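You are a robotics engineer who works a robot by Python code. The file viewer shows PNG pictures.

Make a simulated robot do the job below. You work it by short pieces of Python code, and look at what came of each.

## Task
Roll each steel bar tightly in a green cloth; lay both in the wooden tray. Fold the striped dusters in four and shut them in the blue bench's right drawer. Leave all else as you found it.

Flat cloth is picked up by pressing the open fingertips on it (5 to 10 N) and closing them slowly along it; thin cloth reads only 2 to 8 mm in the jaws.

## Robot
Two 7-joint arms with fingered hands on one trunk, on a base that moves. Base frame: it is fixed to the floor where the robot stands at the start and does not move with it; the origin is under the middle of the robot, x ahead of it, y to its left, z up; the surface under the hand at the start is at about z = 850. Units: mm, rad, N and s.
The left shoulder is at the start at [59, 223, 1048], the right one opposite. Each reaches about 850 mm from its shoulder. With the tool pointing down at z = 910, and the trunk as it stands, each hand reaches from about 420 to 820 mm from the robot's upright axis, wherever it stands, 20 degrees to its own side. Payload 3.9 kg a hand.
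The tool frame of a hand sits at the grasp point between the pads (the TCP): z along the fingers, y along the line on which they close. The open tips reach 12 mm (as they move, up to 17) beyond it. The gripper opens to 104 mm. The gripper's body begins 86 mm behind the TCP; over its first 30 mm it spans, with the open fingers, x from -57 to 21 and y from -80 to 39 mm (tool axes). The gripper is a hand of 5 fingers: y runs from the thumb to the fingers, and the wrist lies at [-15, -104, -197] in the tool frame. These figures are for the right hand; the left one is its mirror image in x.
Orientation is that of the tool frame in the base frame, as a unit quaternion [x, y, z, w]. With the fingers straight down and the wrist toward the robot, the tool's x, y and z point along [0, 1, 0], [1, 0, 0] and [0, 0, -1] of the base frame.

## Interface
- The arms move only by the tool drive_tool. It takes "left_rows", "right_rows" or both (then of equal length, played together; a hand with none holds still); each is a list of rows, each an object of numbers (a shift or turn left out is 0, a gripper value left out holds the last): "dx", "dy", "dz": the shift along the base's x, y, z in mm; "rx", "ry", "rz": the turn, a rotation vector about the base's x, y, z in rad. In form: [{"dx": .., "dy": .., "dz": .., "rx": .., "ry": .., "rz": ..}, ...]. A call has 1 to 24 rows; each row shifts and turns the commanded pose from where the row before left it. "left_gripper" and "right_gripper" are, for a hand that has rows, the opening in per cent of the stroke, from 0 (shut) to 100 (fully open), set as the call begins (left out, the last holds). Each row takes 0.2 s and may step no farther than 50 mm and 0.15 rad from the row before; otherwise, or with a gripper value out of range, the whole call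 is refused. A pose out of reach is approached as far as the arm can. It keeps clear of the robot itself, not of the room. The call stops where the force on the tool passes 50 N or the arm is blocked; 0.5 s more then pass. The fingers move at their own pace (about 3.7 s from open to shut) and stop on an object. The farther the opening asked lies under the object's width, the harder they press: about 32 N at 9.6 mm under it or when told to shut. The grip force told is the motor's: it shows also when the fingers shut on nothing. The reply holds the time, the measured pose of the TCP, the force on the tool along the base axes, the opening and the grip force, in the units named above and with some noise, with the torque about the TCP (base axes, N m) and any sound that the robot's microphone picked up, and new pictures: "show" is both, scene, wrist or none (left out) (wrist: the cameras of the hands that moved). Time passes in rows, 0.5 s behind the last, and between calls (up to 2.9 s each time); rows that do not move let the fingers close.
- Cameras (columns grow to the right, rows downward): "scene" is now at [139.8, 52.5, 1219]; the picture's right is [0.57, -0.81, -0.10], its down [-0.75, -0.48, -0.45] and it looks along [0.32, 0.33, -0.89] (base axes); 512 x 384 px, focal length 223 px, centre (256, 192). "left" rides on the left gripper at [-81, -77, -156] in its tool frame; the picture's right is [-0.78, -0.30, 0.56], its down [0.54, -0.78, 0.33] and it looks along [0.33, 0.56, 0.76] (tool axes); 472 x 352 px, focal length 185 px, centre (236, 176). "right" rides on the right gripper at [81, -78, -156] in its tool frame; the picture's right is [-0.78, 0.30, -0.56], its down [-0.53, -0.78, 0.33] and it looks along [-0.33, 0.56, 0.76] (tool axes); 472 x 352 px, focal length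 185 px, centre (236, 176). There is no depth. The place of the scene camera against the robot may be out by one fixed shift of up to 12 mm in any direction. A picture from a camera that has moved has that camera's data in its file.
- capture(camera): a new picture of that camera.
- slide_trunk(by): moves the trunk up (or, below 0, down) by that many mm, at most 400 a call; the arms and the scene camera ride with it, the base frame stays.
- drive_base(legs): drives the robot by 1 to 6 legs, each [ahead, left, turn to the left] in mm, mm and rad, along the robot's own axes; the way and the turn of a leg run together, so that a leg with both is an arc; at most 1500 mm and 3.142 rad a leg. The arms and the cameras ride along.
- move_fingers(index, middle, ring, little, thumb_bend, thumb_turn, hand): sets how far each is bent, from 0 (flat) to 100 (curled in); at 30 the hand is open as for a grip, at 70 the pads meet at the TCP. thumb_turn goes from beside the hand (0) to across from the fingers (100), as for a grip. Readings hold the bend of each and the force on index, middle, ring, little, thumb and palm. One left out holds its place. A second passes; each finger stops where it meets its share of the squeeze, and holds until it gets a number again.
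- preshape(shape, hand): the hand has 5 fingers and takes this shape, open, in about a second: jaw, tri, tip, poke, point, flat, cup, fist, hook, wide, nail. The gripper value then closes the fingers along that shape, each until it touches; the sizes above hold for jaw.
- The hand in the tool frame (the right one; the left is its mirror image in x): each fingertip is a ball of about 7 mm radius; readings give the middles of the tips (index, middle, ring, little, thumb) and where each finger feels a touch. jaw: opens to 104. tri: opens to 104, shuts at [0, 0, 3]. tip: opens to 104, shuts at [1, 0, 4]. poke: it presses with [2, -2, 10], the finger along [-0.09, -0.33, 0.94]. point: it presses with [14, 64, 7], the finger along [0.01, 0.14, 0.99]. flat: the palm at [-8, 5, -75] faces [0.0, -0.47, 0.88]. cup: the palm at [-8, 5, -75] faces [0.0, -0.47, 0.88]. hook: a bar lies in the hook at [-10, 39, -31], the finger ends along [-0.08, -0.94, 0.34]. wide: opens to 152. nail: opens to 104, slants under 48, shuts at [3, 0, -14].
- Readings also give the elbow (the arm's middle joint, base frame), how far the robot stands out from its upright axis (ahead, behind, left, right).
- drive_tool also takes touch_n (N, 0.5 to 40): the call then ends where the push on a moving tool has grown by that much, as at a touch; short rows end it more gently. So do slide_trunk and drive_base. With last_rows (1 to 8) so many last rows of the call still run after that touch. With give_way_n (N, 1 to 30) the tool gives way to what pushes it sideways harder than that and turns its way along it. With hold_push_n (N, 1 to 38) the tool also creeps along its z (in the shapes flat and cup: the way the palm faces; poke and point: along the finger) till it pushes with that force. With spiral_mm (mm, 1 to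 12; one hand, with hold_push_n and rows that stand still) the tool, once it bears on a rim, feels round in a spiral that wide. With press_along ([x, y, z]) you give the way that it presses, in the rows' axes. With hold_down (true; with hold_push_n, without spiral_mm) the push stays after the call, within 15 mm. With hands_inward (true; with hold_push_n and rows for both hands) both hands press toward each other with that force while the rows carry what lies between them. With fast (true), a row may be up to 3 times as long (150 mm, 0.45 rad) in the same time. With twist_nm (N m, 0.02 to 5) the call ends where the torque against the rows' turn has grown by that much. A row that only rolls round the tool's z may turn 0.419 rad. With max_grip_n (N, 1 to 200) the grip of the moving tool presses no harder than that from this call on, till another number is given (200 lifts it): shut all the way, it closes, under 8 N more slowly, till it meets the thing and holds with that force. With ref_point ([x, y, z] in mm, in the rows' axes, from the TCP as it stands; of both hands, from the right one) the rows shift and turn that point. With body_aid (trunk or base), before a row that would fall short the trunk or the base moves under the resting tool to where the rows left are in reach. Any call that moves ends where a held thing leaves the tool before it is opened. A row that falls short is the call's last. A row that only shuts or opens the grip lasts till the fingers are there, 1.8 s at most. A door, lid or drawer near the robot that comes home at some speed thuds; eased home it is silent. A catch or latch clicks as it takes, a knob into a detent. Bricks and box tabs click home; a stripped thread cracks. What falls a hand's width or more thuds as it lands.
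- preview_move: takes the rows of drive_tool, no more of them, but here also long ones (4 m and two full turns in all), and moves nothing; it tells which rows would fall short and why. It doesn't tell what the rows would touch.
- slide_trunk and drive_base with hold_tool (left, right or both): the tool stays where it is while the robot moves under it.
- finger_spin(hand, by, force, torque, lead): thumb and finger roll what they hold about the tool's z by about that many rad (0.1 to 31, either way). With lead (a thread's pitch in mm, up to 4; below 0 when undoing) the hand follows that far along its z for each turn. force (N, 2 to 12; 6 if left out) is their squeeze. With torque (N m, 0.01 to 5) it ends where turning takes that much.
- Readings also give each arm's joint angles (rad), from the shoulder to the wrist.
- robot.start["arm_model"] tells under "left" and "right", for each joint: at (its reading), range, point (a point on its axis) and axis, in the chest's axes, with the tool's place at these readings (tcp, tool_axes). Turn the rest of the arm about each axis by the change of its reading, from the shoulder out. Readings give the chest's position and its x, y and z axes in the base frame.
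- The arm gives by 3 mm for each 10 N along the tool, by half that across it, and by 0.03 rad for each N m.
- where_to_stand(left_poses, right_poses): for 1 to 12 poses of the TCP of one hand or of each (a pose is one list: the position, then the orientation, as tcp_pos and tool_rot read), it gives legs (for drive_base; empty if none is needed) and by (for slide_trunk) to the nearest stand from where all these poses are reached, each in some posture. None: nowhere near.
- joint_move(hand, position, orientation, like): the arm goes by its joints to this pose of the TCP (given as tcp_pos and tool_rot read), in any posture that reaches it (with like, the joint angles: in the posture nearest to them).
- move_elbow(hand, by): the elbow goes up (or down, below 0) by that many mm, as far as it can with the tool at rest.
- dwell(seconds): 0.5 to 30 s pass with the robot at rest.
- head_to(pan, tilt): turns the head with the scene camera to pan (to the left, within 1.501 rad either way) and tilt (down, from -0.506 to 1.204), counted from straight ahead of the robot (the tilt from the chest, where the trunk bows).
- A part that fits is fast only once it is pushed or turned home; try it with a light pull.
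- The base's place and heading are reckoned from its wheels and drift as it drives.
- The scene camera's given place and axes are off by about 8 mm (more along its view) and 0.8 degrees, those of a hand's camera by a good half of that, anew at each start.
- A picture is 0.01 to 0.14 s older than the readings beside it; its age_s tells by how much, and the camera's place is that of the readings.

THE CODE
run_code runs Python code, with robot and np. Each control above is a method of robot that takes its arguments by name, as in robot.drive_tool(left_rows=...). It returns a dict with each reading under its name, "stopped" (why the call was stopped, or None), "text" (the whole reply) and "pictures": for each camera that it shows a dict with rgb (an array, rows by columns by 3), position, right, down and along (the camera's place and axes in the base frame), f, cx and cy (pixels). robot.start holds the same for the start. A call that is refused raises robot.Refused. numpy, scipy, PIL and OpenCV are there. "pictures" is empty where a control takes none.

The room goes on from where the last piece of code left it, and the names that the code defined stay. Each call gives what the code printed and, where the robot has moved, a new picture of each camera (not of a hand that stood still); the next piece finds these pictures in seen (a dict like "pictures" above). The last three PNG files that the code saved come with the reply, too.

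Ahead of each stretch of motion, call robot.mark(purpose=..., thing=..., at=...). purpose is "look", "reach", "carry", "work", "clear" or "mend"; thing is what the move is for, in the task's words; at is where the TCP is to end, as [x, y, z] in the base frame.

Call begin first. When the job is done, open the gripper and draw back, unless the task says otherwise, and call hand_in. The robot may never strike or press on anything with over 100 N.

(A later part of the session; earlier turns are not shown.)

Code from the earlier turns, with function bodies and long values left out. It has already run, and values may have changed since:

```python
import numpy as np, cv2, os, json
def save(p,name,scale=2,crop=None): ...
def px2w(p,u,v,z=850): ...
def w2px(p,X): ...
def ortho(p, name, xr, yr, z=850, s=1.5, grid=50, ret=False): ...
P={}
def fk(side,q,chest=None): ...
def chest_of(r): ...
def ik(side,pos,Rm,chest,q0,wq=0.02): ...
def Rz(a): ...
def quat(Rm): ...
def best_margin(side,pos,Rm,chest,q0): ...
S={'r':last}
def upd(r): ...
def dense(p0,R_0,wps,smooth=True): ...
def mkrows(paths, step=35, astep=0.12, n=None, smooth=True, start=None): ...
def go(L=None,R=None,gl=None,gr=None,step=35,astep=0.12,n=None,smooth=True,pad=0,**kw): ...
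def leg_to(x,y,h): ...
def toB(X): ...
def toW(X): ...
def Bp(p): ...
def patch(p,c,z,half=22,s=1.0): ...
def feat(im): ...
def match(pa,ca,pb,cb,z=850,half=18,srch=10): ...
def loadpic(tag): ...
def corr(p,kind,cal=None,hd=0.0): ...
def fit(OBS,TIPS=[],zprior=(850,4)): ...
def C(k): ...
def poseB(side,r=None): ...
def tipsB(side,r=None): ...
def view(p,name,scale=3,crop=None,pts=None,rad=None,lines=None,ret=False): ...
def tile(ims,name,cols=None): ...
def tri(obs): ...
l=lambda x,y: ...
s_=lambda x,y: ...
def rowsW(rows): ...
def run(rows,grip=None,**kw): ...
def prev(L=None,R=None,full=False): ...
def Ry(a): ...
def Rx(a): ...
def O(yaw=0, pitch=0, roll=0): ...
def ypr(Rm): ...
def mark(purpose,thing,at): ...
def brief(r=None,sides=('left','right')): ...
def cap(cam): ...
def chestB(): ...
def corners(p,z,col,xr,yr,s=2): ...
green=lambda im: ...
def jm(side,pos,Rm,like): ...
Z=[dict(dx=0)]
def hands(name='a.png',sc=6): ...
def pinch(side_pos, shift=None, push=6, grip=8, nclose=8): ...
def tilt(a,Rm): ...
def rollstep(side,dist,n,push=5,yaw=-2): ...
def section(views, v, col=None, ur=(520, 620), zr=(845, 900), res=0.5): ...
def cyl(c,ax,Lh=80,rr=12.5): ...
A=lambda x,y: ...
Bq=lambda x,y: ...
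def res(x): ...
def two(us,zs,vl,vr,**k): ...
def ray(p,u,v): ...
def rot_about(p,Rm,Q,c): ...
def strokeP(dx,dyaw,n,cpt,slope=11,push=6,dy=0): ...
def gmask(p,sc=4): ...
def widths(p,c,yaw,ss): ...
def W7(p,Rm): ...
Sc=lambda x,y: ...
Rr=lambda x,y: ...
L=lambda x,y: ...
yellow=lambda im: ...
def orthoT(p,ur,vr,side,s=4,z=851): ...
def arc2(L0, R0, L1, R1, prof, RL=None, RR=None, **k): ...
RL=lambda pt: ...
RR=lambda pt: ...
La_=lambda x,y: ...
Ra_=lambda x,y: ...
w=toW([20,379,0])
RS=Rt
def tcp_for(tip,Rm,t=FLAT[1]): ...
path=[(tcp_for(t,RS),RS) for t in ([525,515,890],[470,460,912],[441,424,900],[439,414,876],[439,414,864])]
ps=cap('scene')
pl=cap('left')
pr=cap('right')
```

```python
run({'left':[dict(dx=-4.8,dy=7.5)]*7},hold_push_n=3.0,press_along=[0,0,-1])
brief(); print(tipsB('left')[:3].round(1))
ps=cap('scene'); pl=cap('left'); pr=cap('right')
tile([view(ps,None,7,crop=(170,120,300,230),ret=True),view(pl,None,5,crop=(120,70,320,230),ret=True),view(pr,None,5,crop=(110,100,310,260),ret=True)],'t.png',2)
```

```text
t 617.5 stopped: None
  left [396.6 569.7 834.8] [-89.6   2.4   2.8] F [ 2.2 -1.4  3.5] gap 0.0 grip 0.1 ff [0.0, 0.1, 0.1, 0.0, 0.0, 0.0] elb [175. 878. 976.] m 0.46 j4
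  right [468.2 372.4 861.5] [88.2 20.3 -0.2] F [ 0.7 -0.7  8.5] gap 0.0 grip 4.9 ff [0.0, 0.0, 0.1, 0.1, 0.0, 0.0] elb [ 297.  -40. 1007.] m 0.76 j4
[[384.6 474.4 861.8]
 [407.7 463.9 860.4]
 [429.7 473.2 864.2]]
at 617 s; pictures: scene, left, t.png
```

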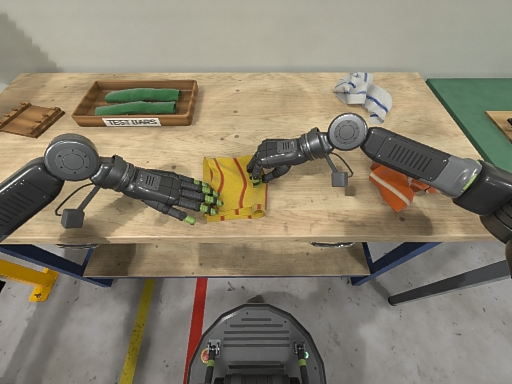

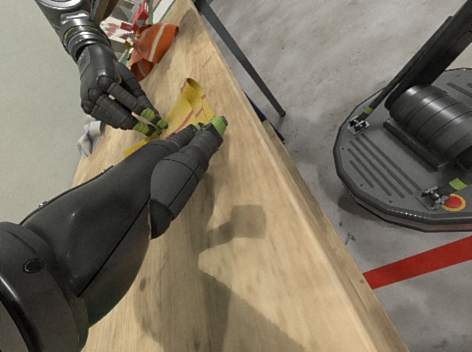

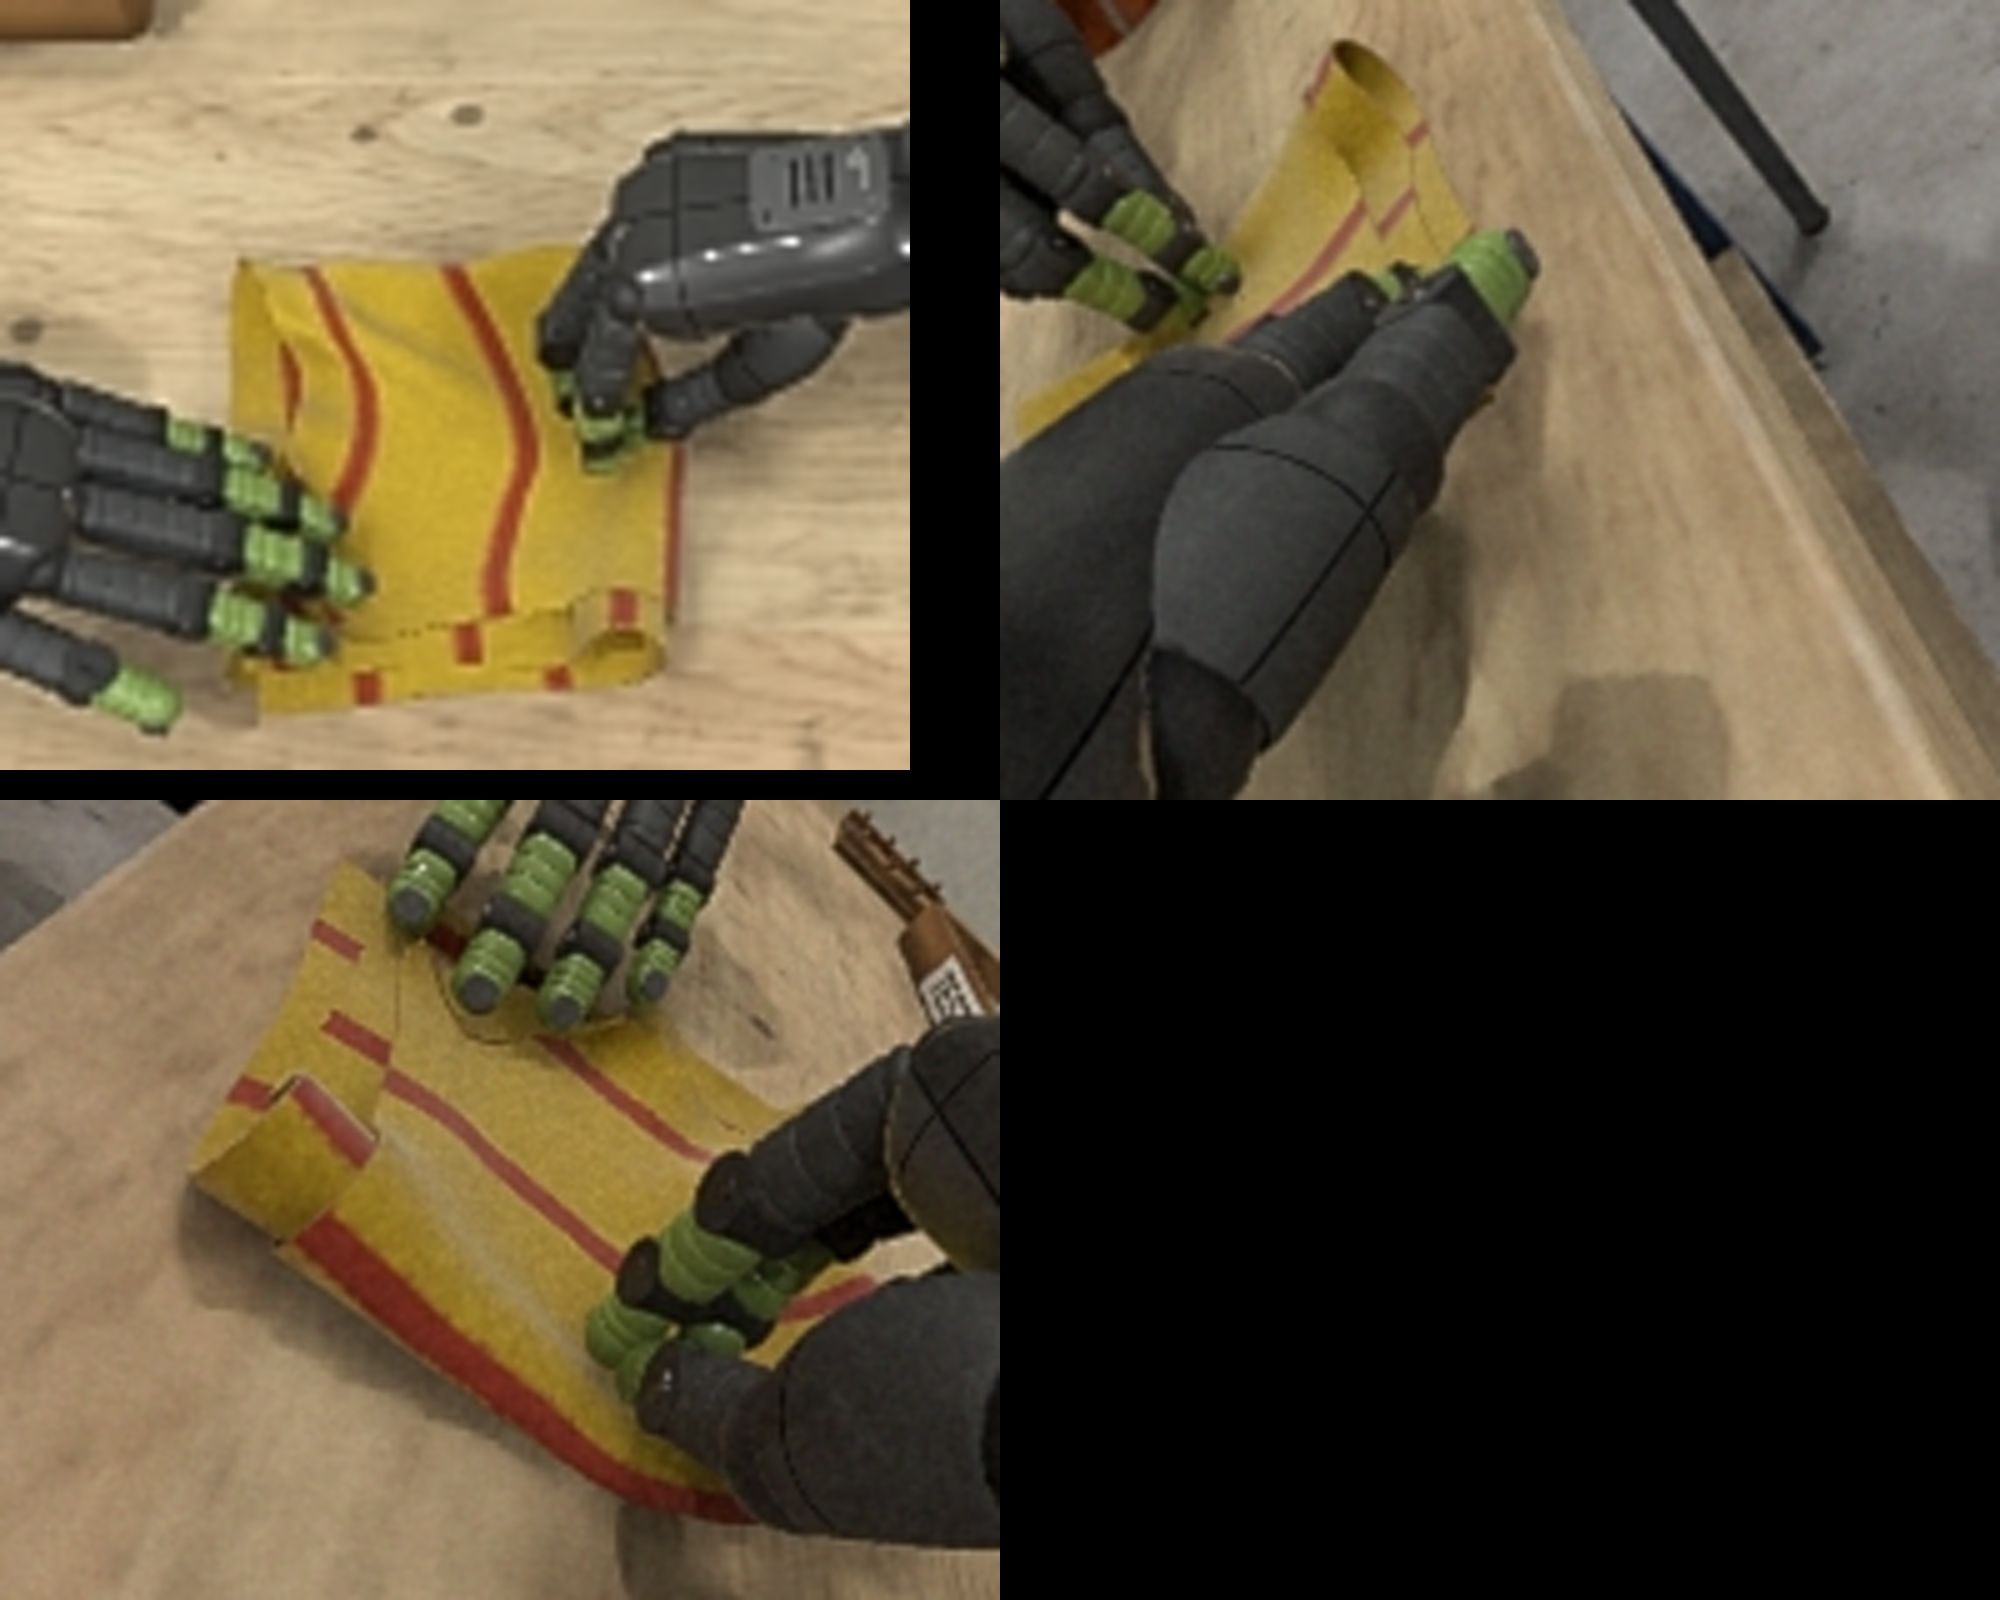

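```python
run({'left':[dict(dx=-3.0,dy=8,dz=0.3)]*6},hold_push_n=1.8,press_along=[0,0,-1])
p,Rm=poseB('left',S['r'])
mark('clear','striped duster (yellow)',p+[0,20,50])
go(L=[(p+[0,20,50],None)])
brief(); print(tipsB('left')[:3].round(1))
ps=cap('scene'); pl=cap('left'); pr=cap('right')
tile([view(ps,None,7,crop=(170,120,300,230),ret=True),view(pl,None,5,crop=(120,70,320,230),ret=True),view(pr,None,5,crop=(110,100,310,260),ret=True)],'t.png',2)
```

```text
t 620.7 stopped: None
  left [377.8 639.4 885.2] [-90.    1.7   2.8] F [ 0.7 -0.5 -0.3] gap 0.0 grip 0.1 ff [0.0, 0.0, 0.0, 0.1, 0.1, 0.1] elb [ 132.  912. 1031.] m 0.45 j4
  right [467.9 372.4 861.4] [88.1 20.5 -0.3] F [ 0.8 -0.7  9.3] gap 0.0 grip 4.9 ff [0.0, 0.0, 0.0, 0.1, 0.0, 0.0] elb [ 297.  -40. 1007.] m 0.76 j4
[[365.4 544.  911. ]
 [388.6 538.7 901.2]
 [410.4 542.5 913.4]]
at 621 s; pictures: scene, left, t.png
```

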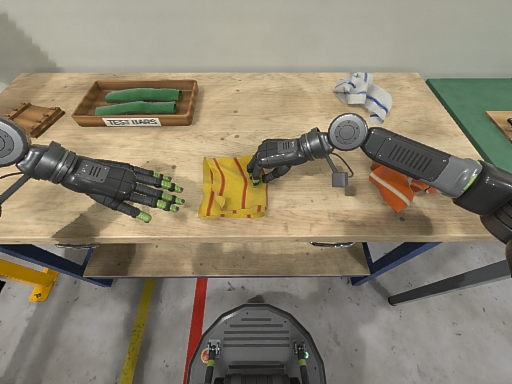

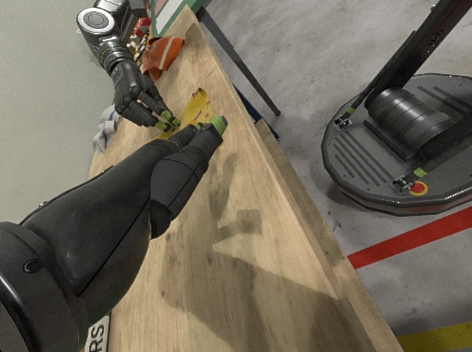

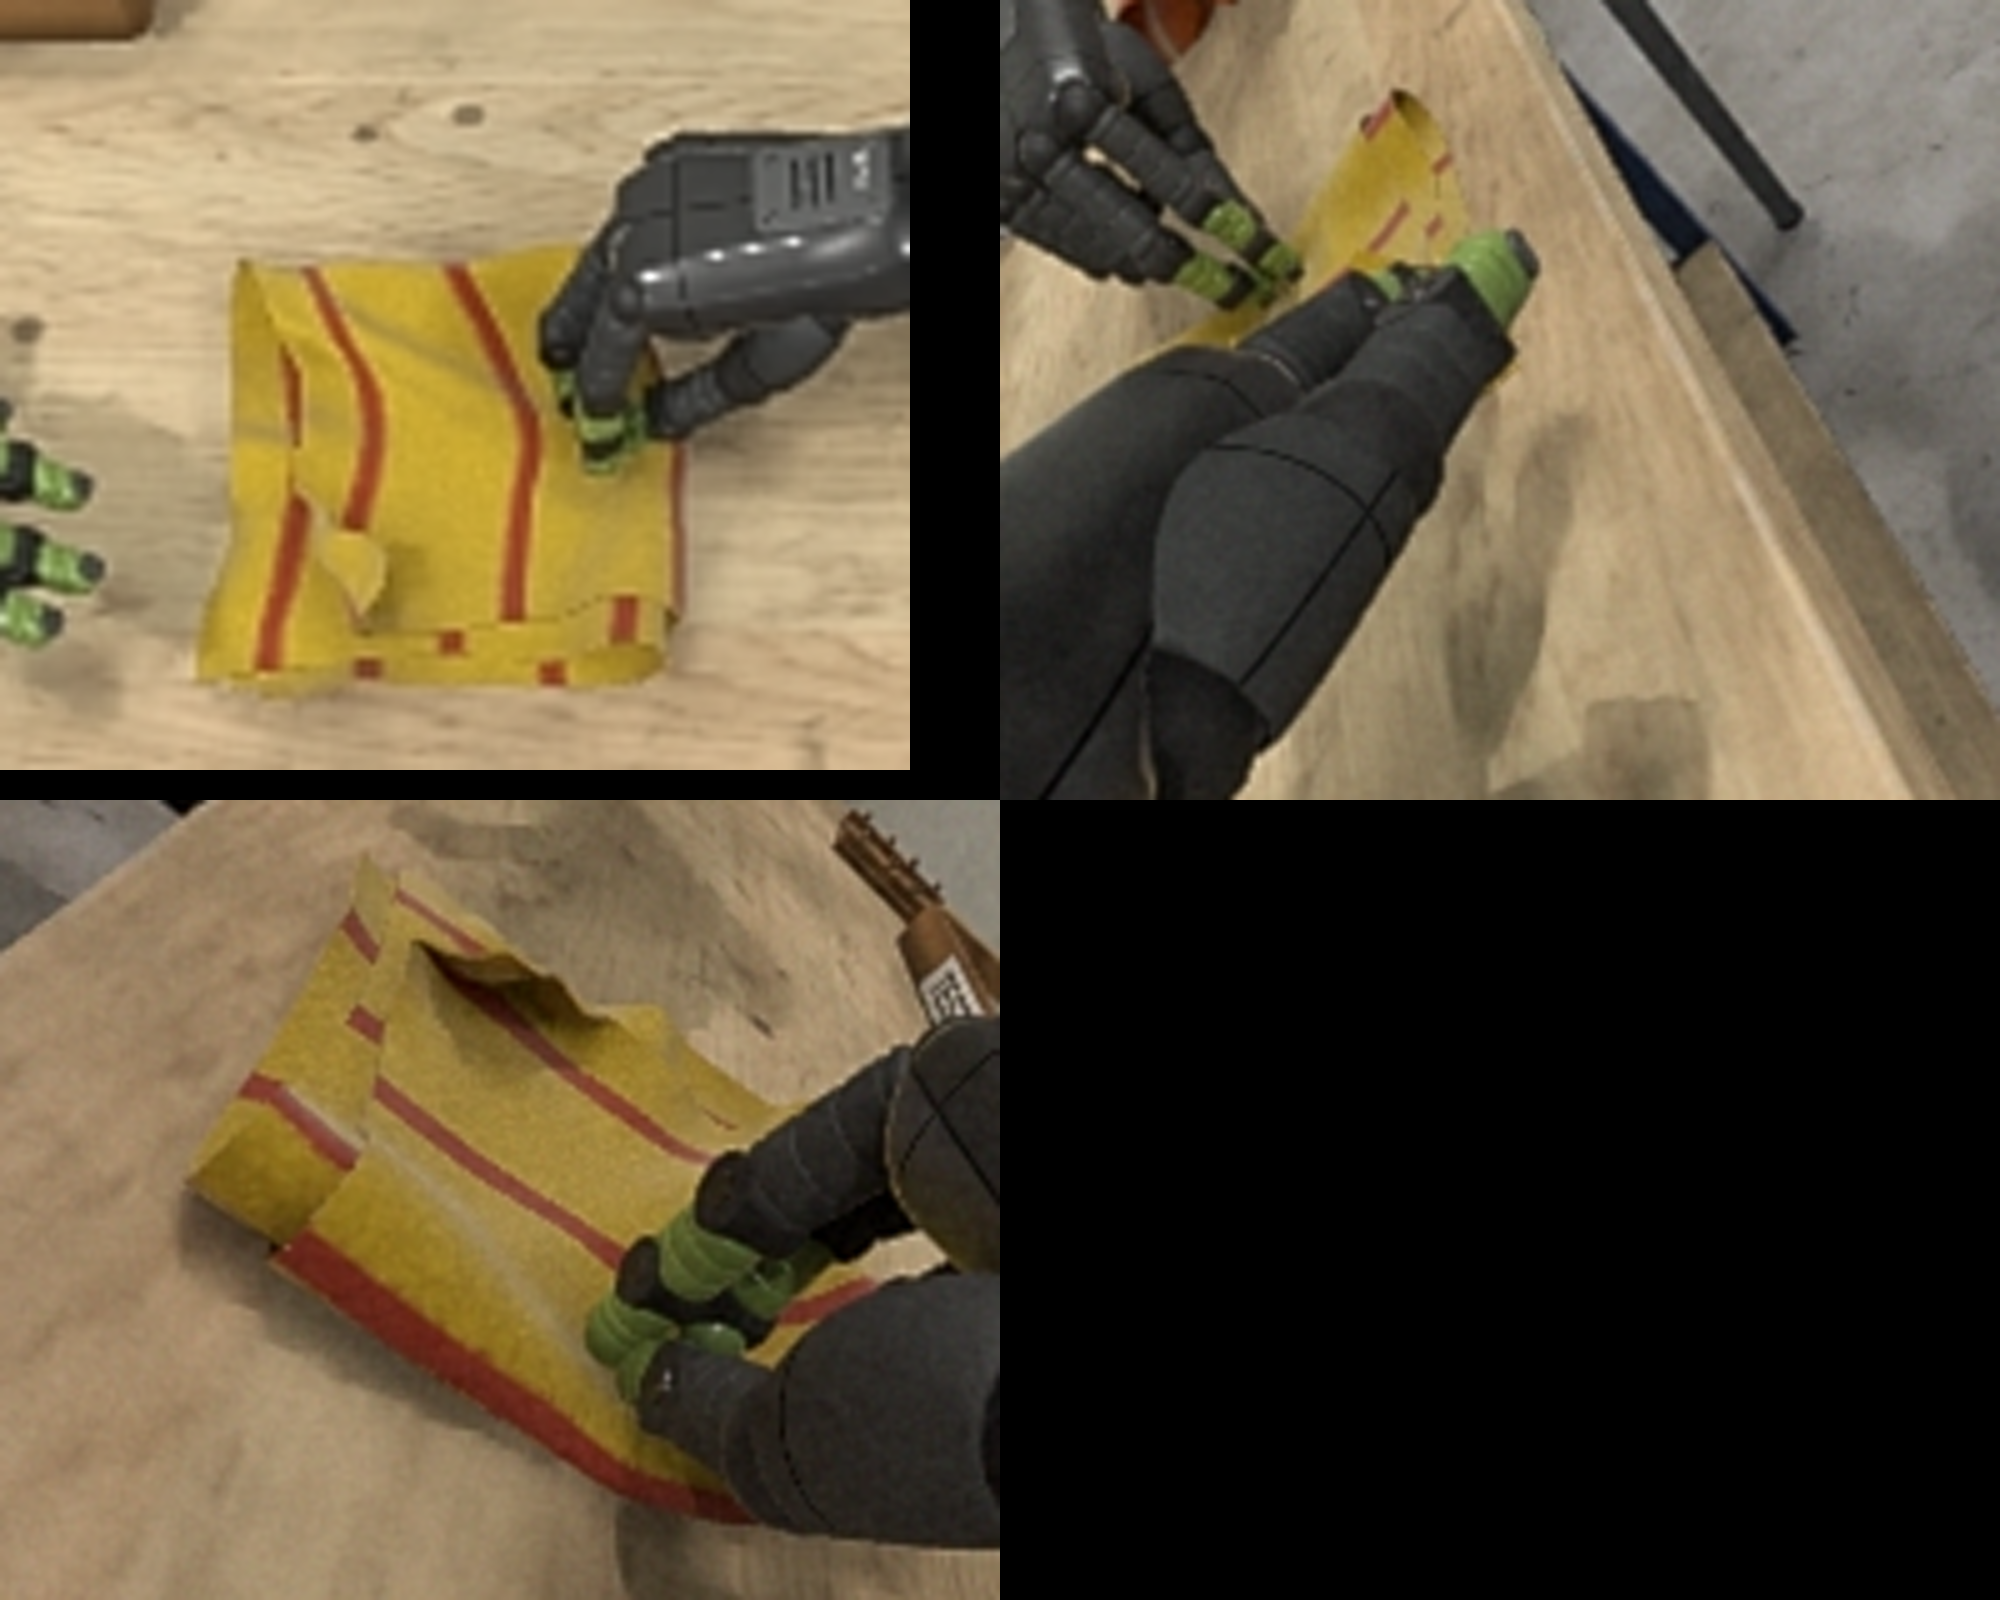

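```python
print(tri([(ps,(224.3,197.1)),(pr,(212,131))]))
p,Rm=poseB('left',S['r']); Tl=(tipsB('left')-p)@Rm; print(Tl.round(1))
RS2=O(-90,-28)
print((Tl@RS2.T).round(1))
f=lambda t,R_: (np.array(t,float)-R_@Tl[1],R_)
path=[f([405,490,912],O(-90,-12)),f([424,440,905],RS2),f([428,428,880],RS2),f([428,430,863],RS2),f([412,462,863],RS2),f([392,505,865],RS2),f([388,520,900],RS2)]
prev(L=path)
```

```text
(array([408.11180714, 451.49319886, 882.56113336]), [array([0.2, 1.1]), array([2.2, 0.1])])
[[-11.4  96.2 -23.6]
 [ 11.3 101.2 -12.5]
 [ 33.7  97.8 -23.7]
 [ 54.7  73.1 -32.6]
 [-40.1  57.1 -46.5]]
[[-11.4 -96.  -24.3]
 [ 11.3 -95.2 -36.5]
 [ 33.7 -97.5 -25. ]
 [ 54.7 -79.8  -5.5]
 [-40.1 -72.2  14.3]]
PREV: every row is in reach
at 621 s; pictures: scene
```

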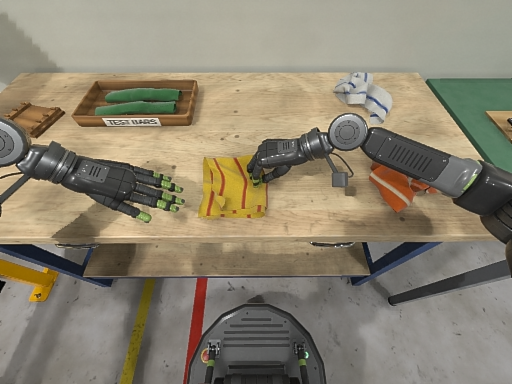

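```python
mark('mend','striped duster (yellow)',f([388,520,900],RS2)[0])
path=[f([403,490,912],O(-90,-12)),f([416,440,908],RS2),f([419,428,882],RS2),f([418,430,864],RS2)]
go(L=path,step=28)
go(L=[f([408,462,863.5],RS2),f([396,500,865],RS2),f([392,520,875],RS2),f([392,535,915],RS2)],step=14)
brief()
ps=cap('scene'); pl=cap('left'); pr=cap('right')
tile([view(ps,None,7,crop=(170,120,300,230),ret=True),view(pl,None,5,crop=(120,70,320,230),ret=True),view(pr,None,5,crop=(110,100,310,260),ret=True)],'t.png',2)
```

```text
t 625.9 stopped: None
  left [380.2 631.2 951.5] [-90.  -28.3   0.1] F [ 0.9 -0.9 -0.3] gap 0.0 grip 0.0 ff [0.1, 0.0, 0.1, 0.0, 0.0, 0.1] elb [ 243.  870. 1072.] m 0.22 j6
  right [468.1 372.5 861.4] [88.1 20.3 -0.3] F [ 0.1 -0.7  8.6] gap 0.0 grip 5.7 ff [0.1, 0.0, 0.1, 0.1, 0.0, 0.1] elb [ 297.  -40. 1006.] m 0.76 j4
at 626 s; pictures: scene, left, t.png
```

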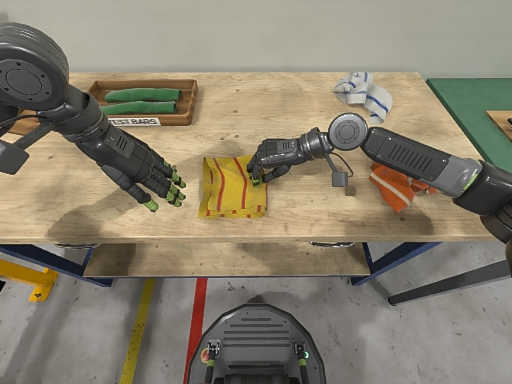

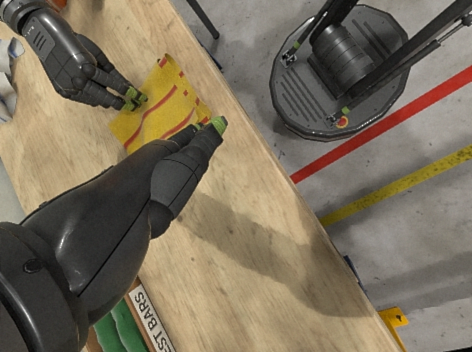

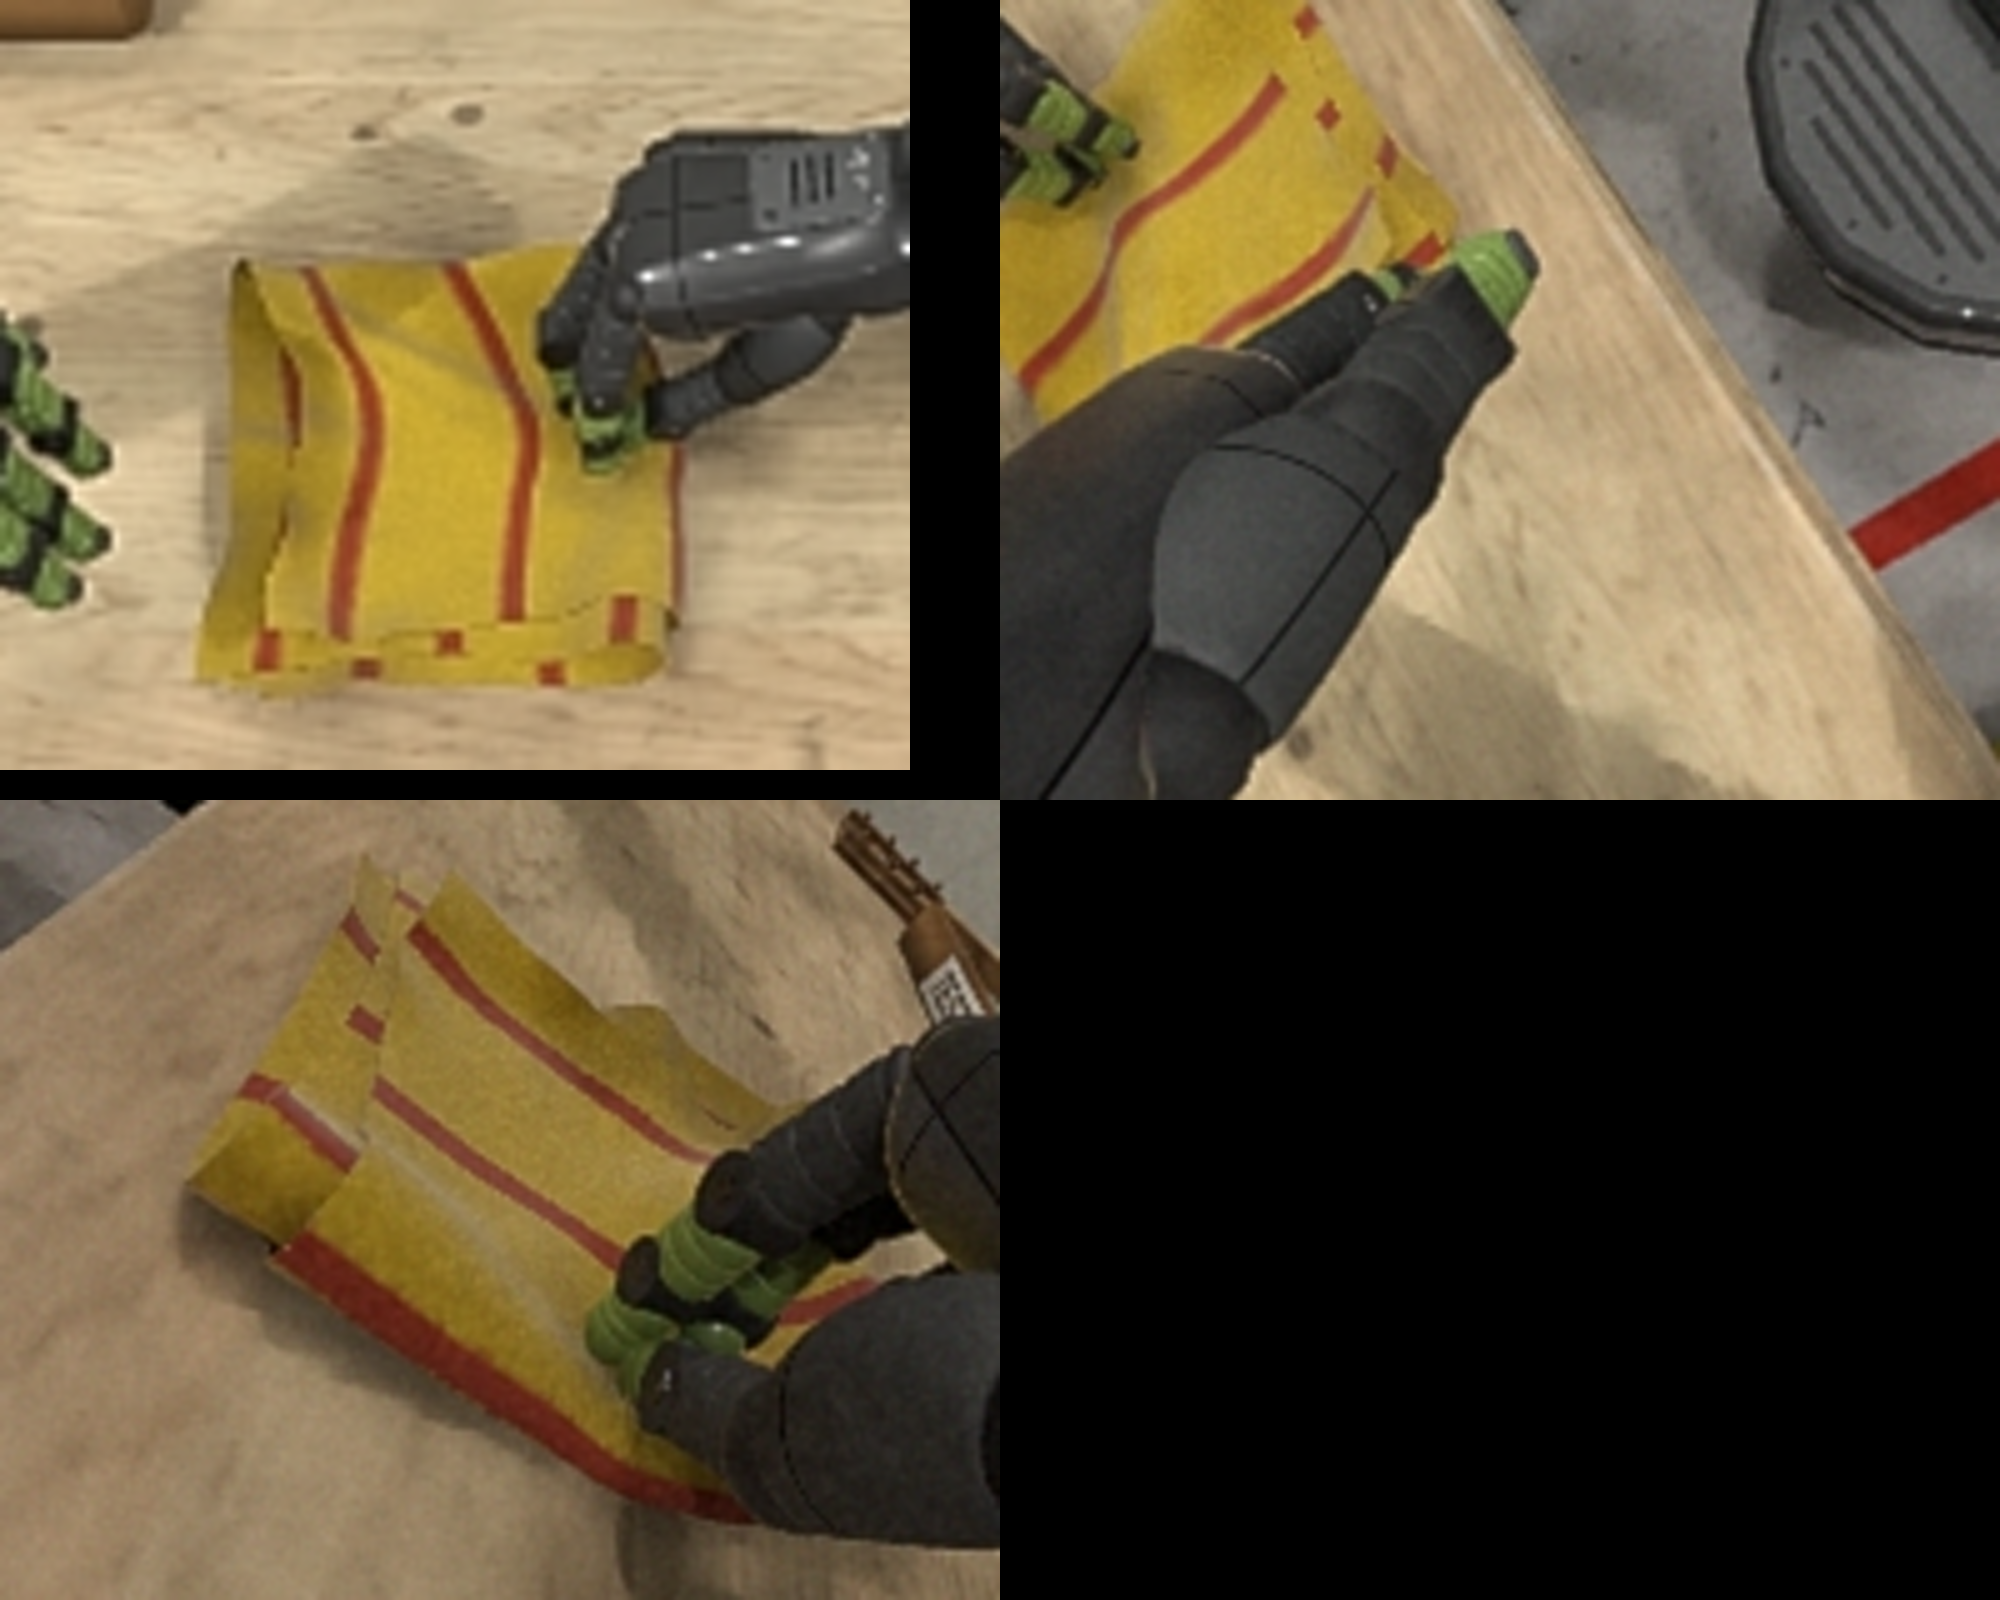

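```python
print([k for k in P.keys()])
p=P['d0s']
view(p,'a.png',10,crop=(310,60,450,230))
view(ps,'b.png',10,crop=(310,60,450,230))
```

```text
['s0', 'l0', 'r0', 's1', 's2', 's3', 's4', 'l1', 's5', 's6', 'l2', 'r2', 'r1', 's8', 'd0s', 'd0r', 'd0l', 'k0s', 'k0l', 'k0r']
at 626 s; pictures: a.png, b.png
```

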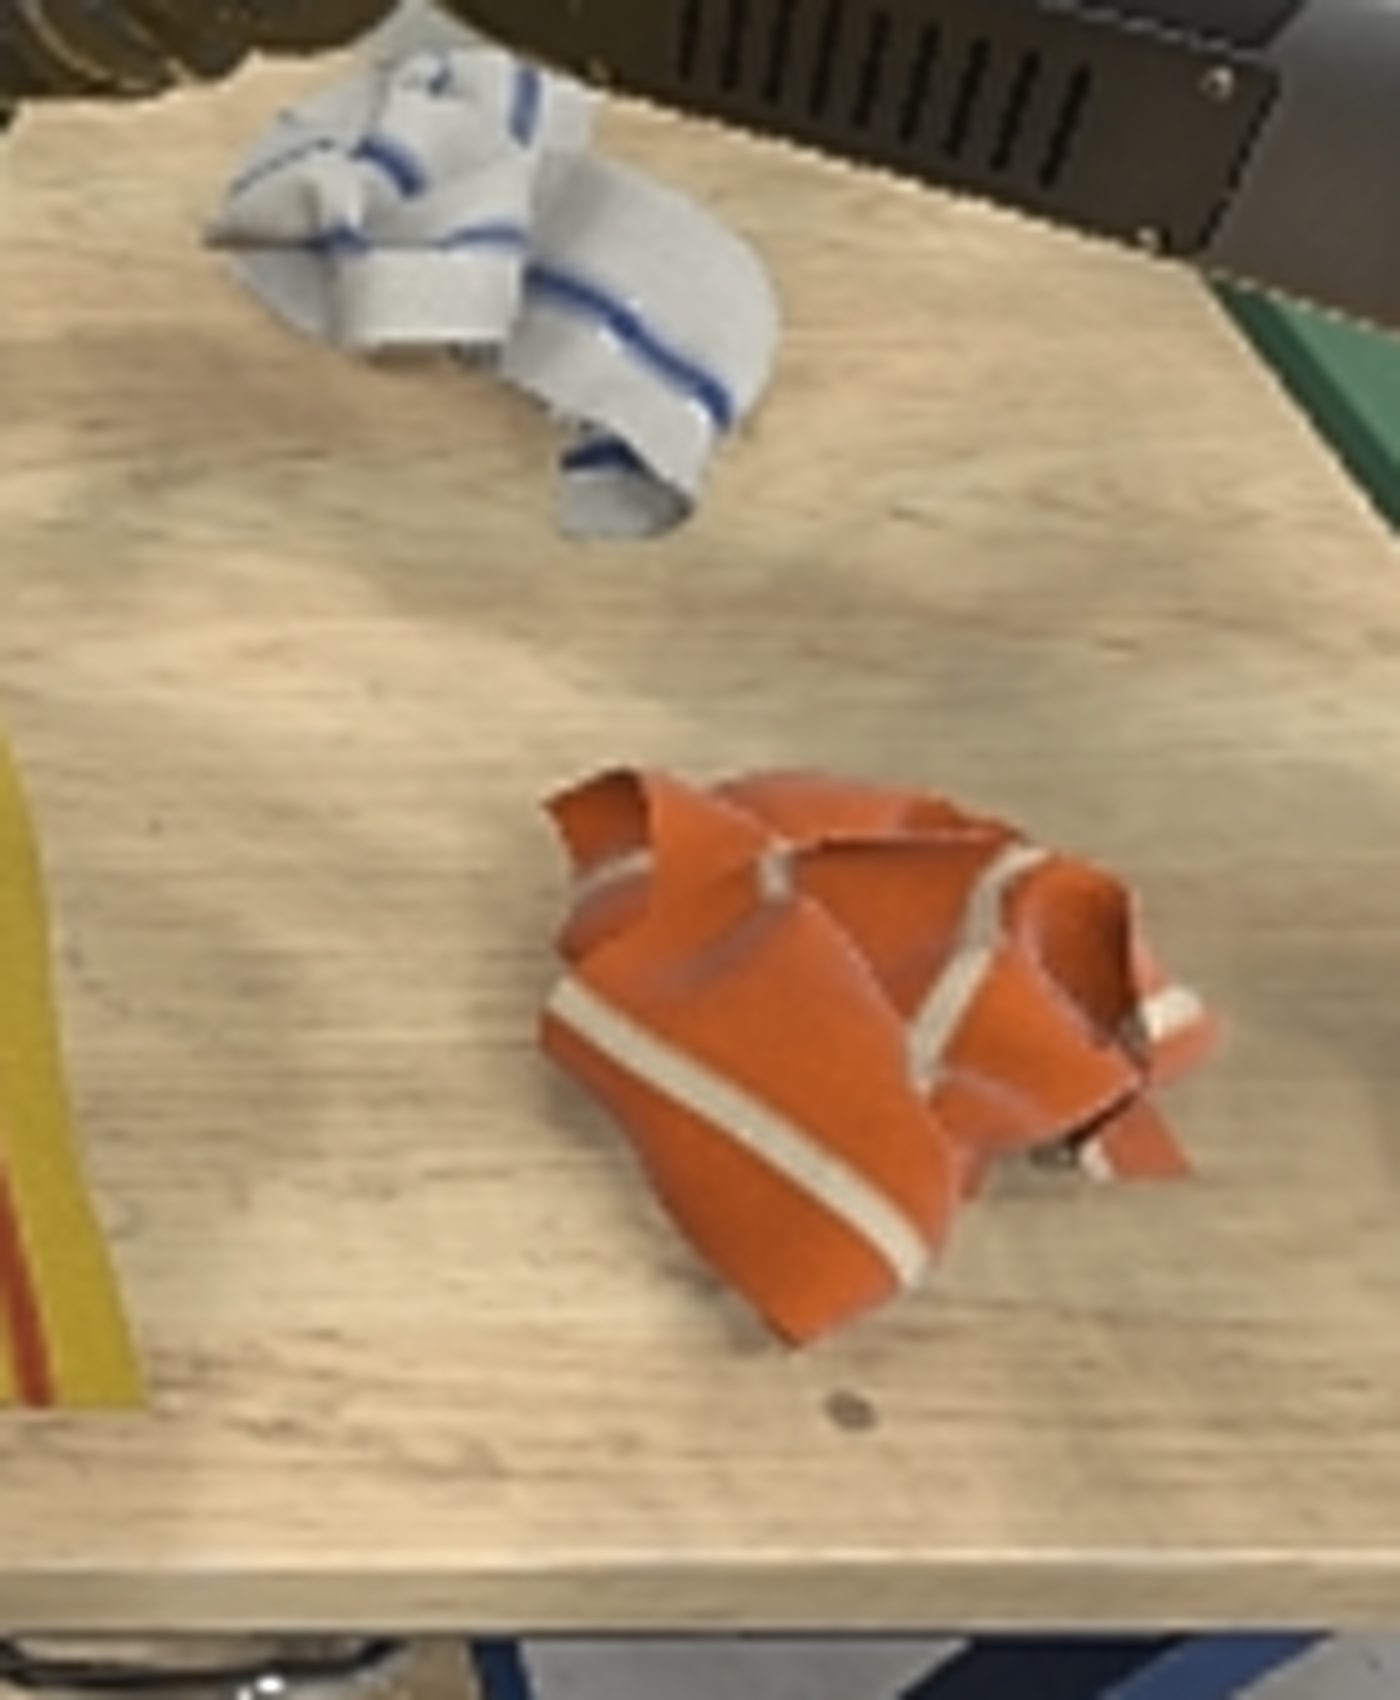

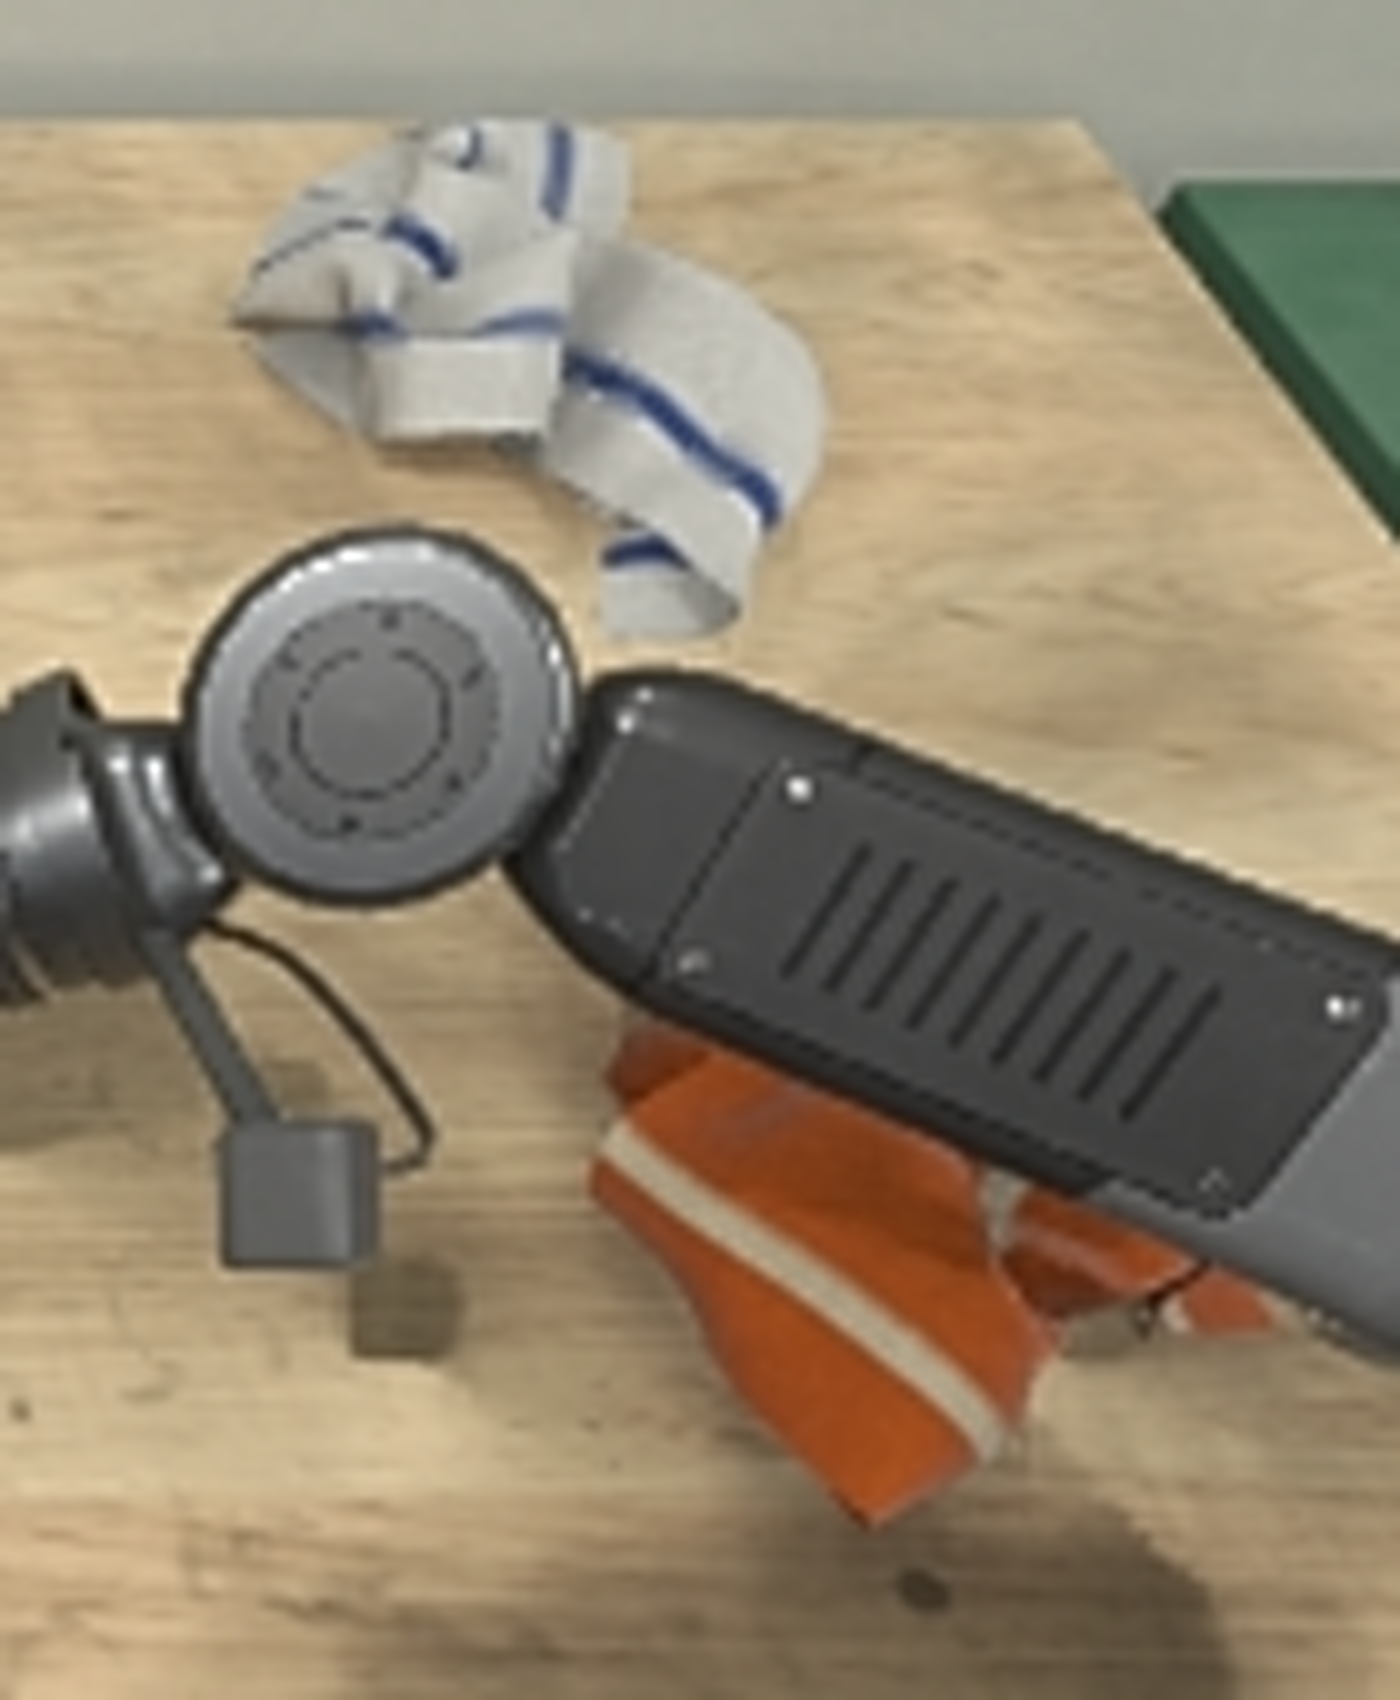

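```python
mark('clear','striped duster (yellow)',[440,150,1000])
Lp=[([410,630,985],O(-50,-10)),([430,620,1000],O(-15,5))]
Rp=[([468,368,905],O(86,20)),([455,250,985],O(45,10)),([440,140,1000],O(15,5))]
prev(L=Lp); prev(R=Rp)
go(L=Lp,R=Rp,gr=28,step=40)
upd(robot.preshape(shape='tri',hand='left'))
mark('reach','striped duster (orange)',[400,60,900])
w=toW([-10,80,0]); upd(robot.drive_base(legs=[leg_to(w[0],w[1],0.217)]))
brief(); print(toB(list(S['r']['robot x, y, heading'][:2])+[0]))
ps=cap('scene'); pl=cap('left'); pr=cap('right')
P['o0s'],P['o0l'],P['o0r']=ps,pl,pr
view(ps,'s.png',3); view(pl,'l.png',3); view(pr,'r.png',3)
```

```text
PREV: every row is in reach
PREV: every row is in reach
Traceback (most recent call last):
  File "code169", line 5, in <module>
    go(L=Lp,R=Rp,gr=28,step=40)
    ~~^^^^^^^^^^^^^^^^^^^^^^^^^
  File "code8", line 60, in go
    rows=mkrows(paths,step,astep,n,smooth)
  File "code8", line 35, in mkrows
    pp=PchipInterpolator(T,np.array(ps))(ts) if (smooth and K>2) else np.stack([np.interp(ts,T,np.array(ps)[:,k]) for k in range(3)],1)
       ~~~~~~~~~~~~~~~~~^^^^^^^^^^^^^^^^
ValueError: The length of `y` along `axis`=0 doesn't match the length of `x`
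at 626 s; pictures: scene
```

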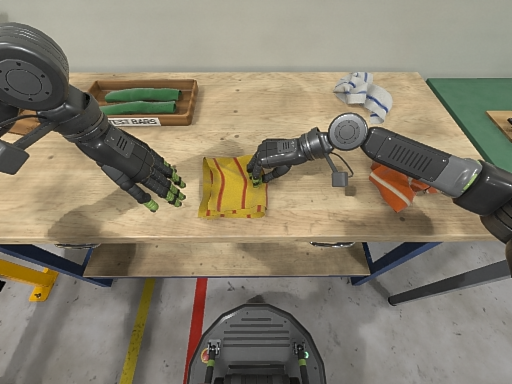

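```python
mark('clear','striped duster (yellow)',[440,140,1000])
Lp=[([385,631,960],O(-82,-25)),([410,630,985],O(-50,-10)),([430,620,1000],O(-15,5))]
Rp=[([468,368,905],O(86,20)),([455,250,985],O(45,10)),([440,140,1000],O(15,5))]
go(L=Lp,R=Rp,step=40)
upd(robot.preshape(shape='tri',hand='left'))
ps=cap('scene'); view(ps,'y.png',8,crop=(170,120,300,230))
mark('reach','striped duster (orange)',[400,60,900])
w=toW([-10,80,0]); upd(robot.drive_base(legs=[leg_to(w[0],w[1],0.217)]))
brief(); print(toB(list(S['r']['robot x, y, heading'][:2])+[0]))
ps=cap('scene'); pl=cap('left'); pr=cap('right')
P['o0s'],P['o0l'],P['o0r']=ps,pl,pr
view(ps,'s.png',3); tile([view(pl,None,2,ret=True),view(pr,None,2,ret=True)],'t.png')
```

```text
t 633.2 stopped: None
  left [ 405.   316.2 1001. ] [-14.9   5.2  -0.1] F [ 0.2 -0.4 -0.3] gap 99.3 grip 0.0 ff [0.0, 0.1, 0.0, 0.1, 0.0, 0.0] elb [ 142.  607. 1088.] m 0.16 j4
  right [ 416.2 -163.3  995.4] [15.   4.7  0.3] F [-0.1 -0.3  0.1] gap 0.0 grip 3.4 ff [0.0, 0.0, 0.0, 0.0, 0.0, 0.1] elb [ 142. -456. 1118.] m 0.19 j4
[-3.07119126 72.4605947   0.        ]
at 633 s; pictures: scene, right, left, y.png, s.png, t.png
```

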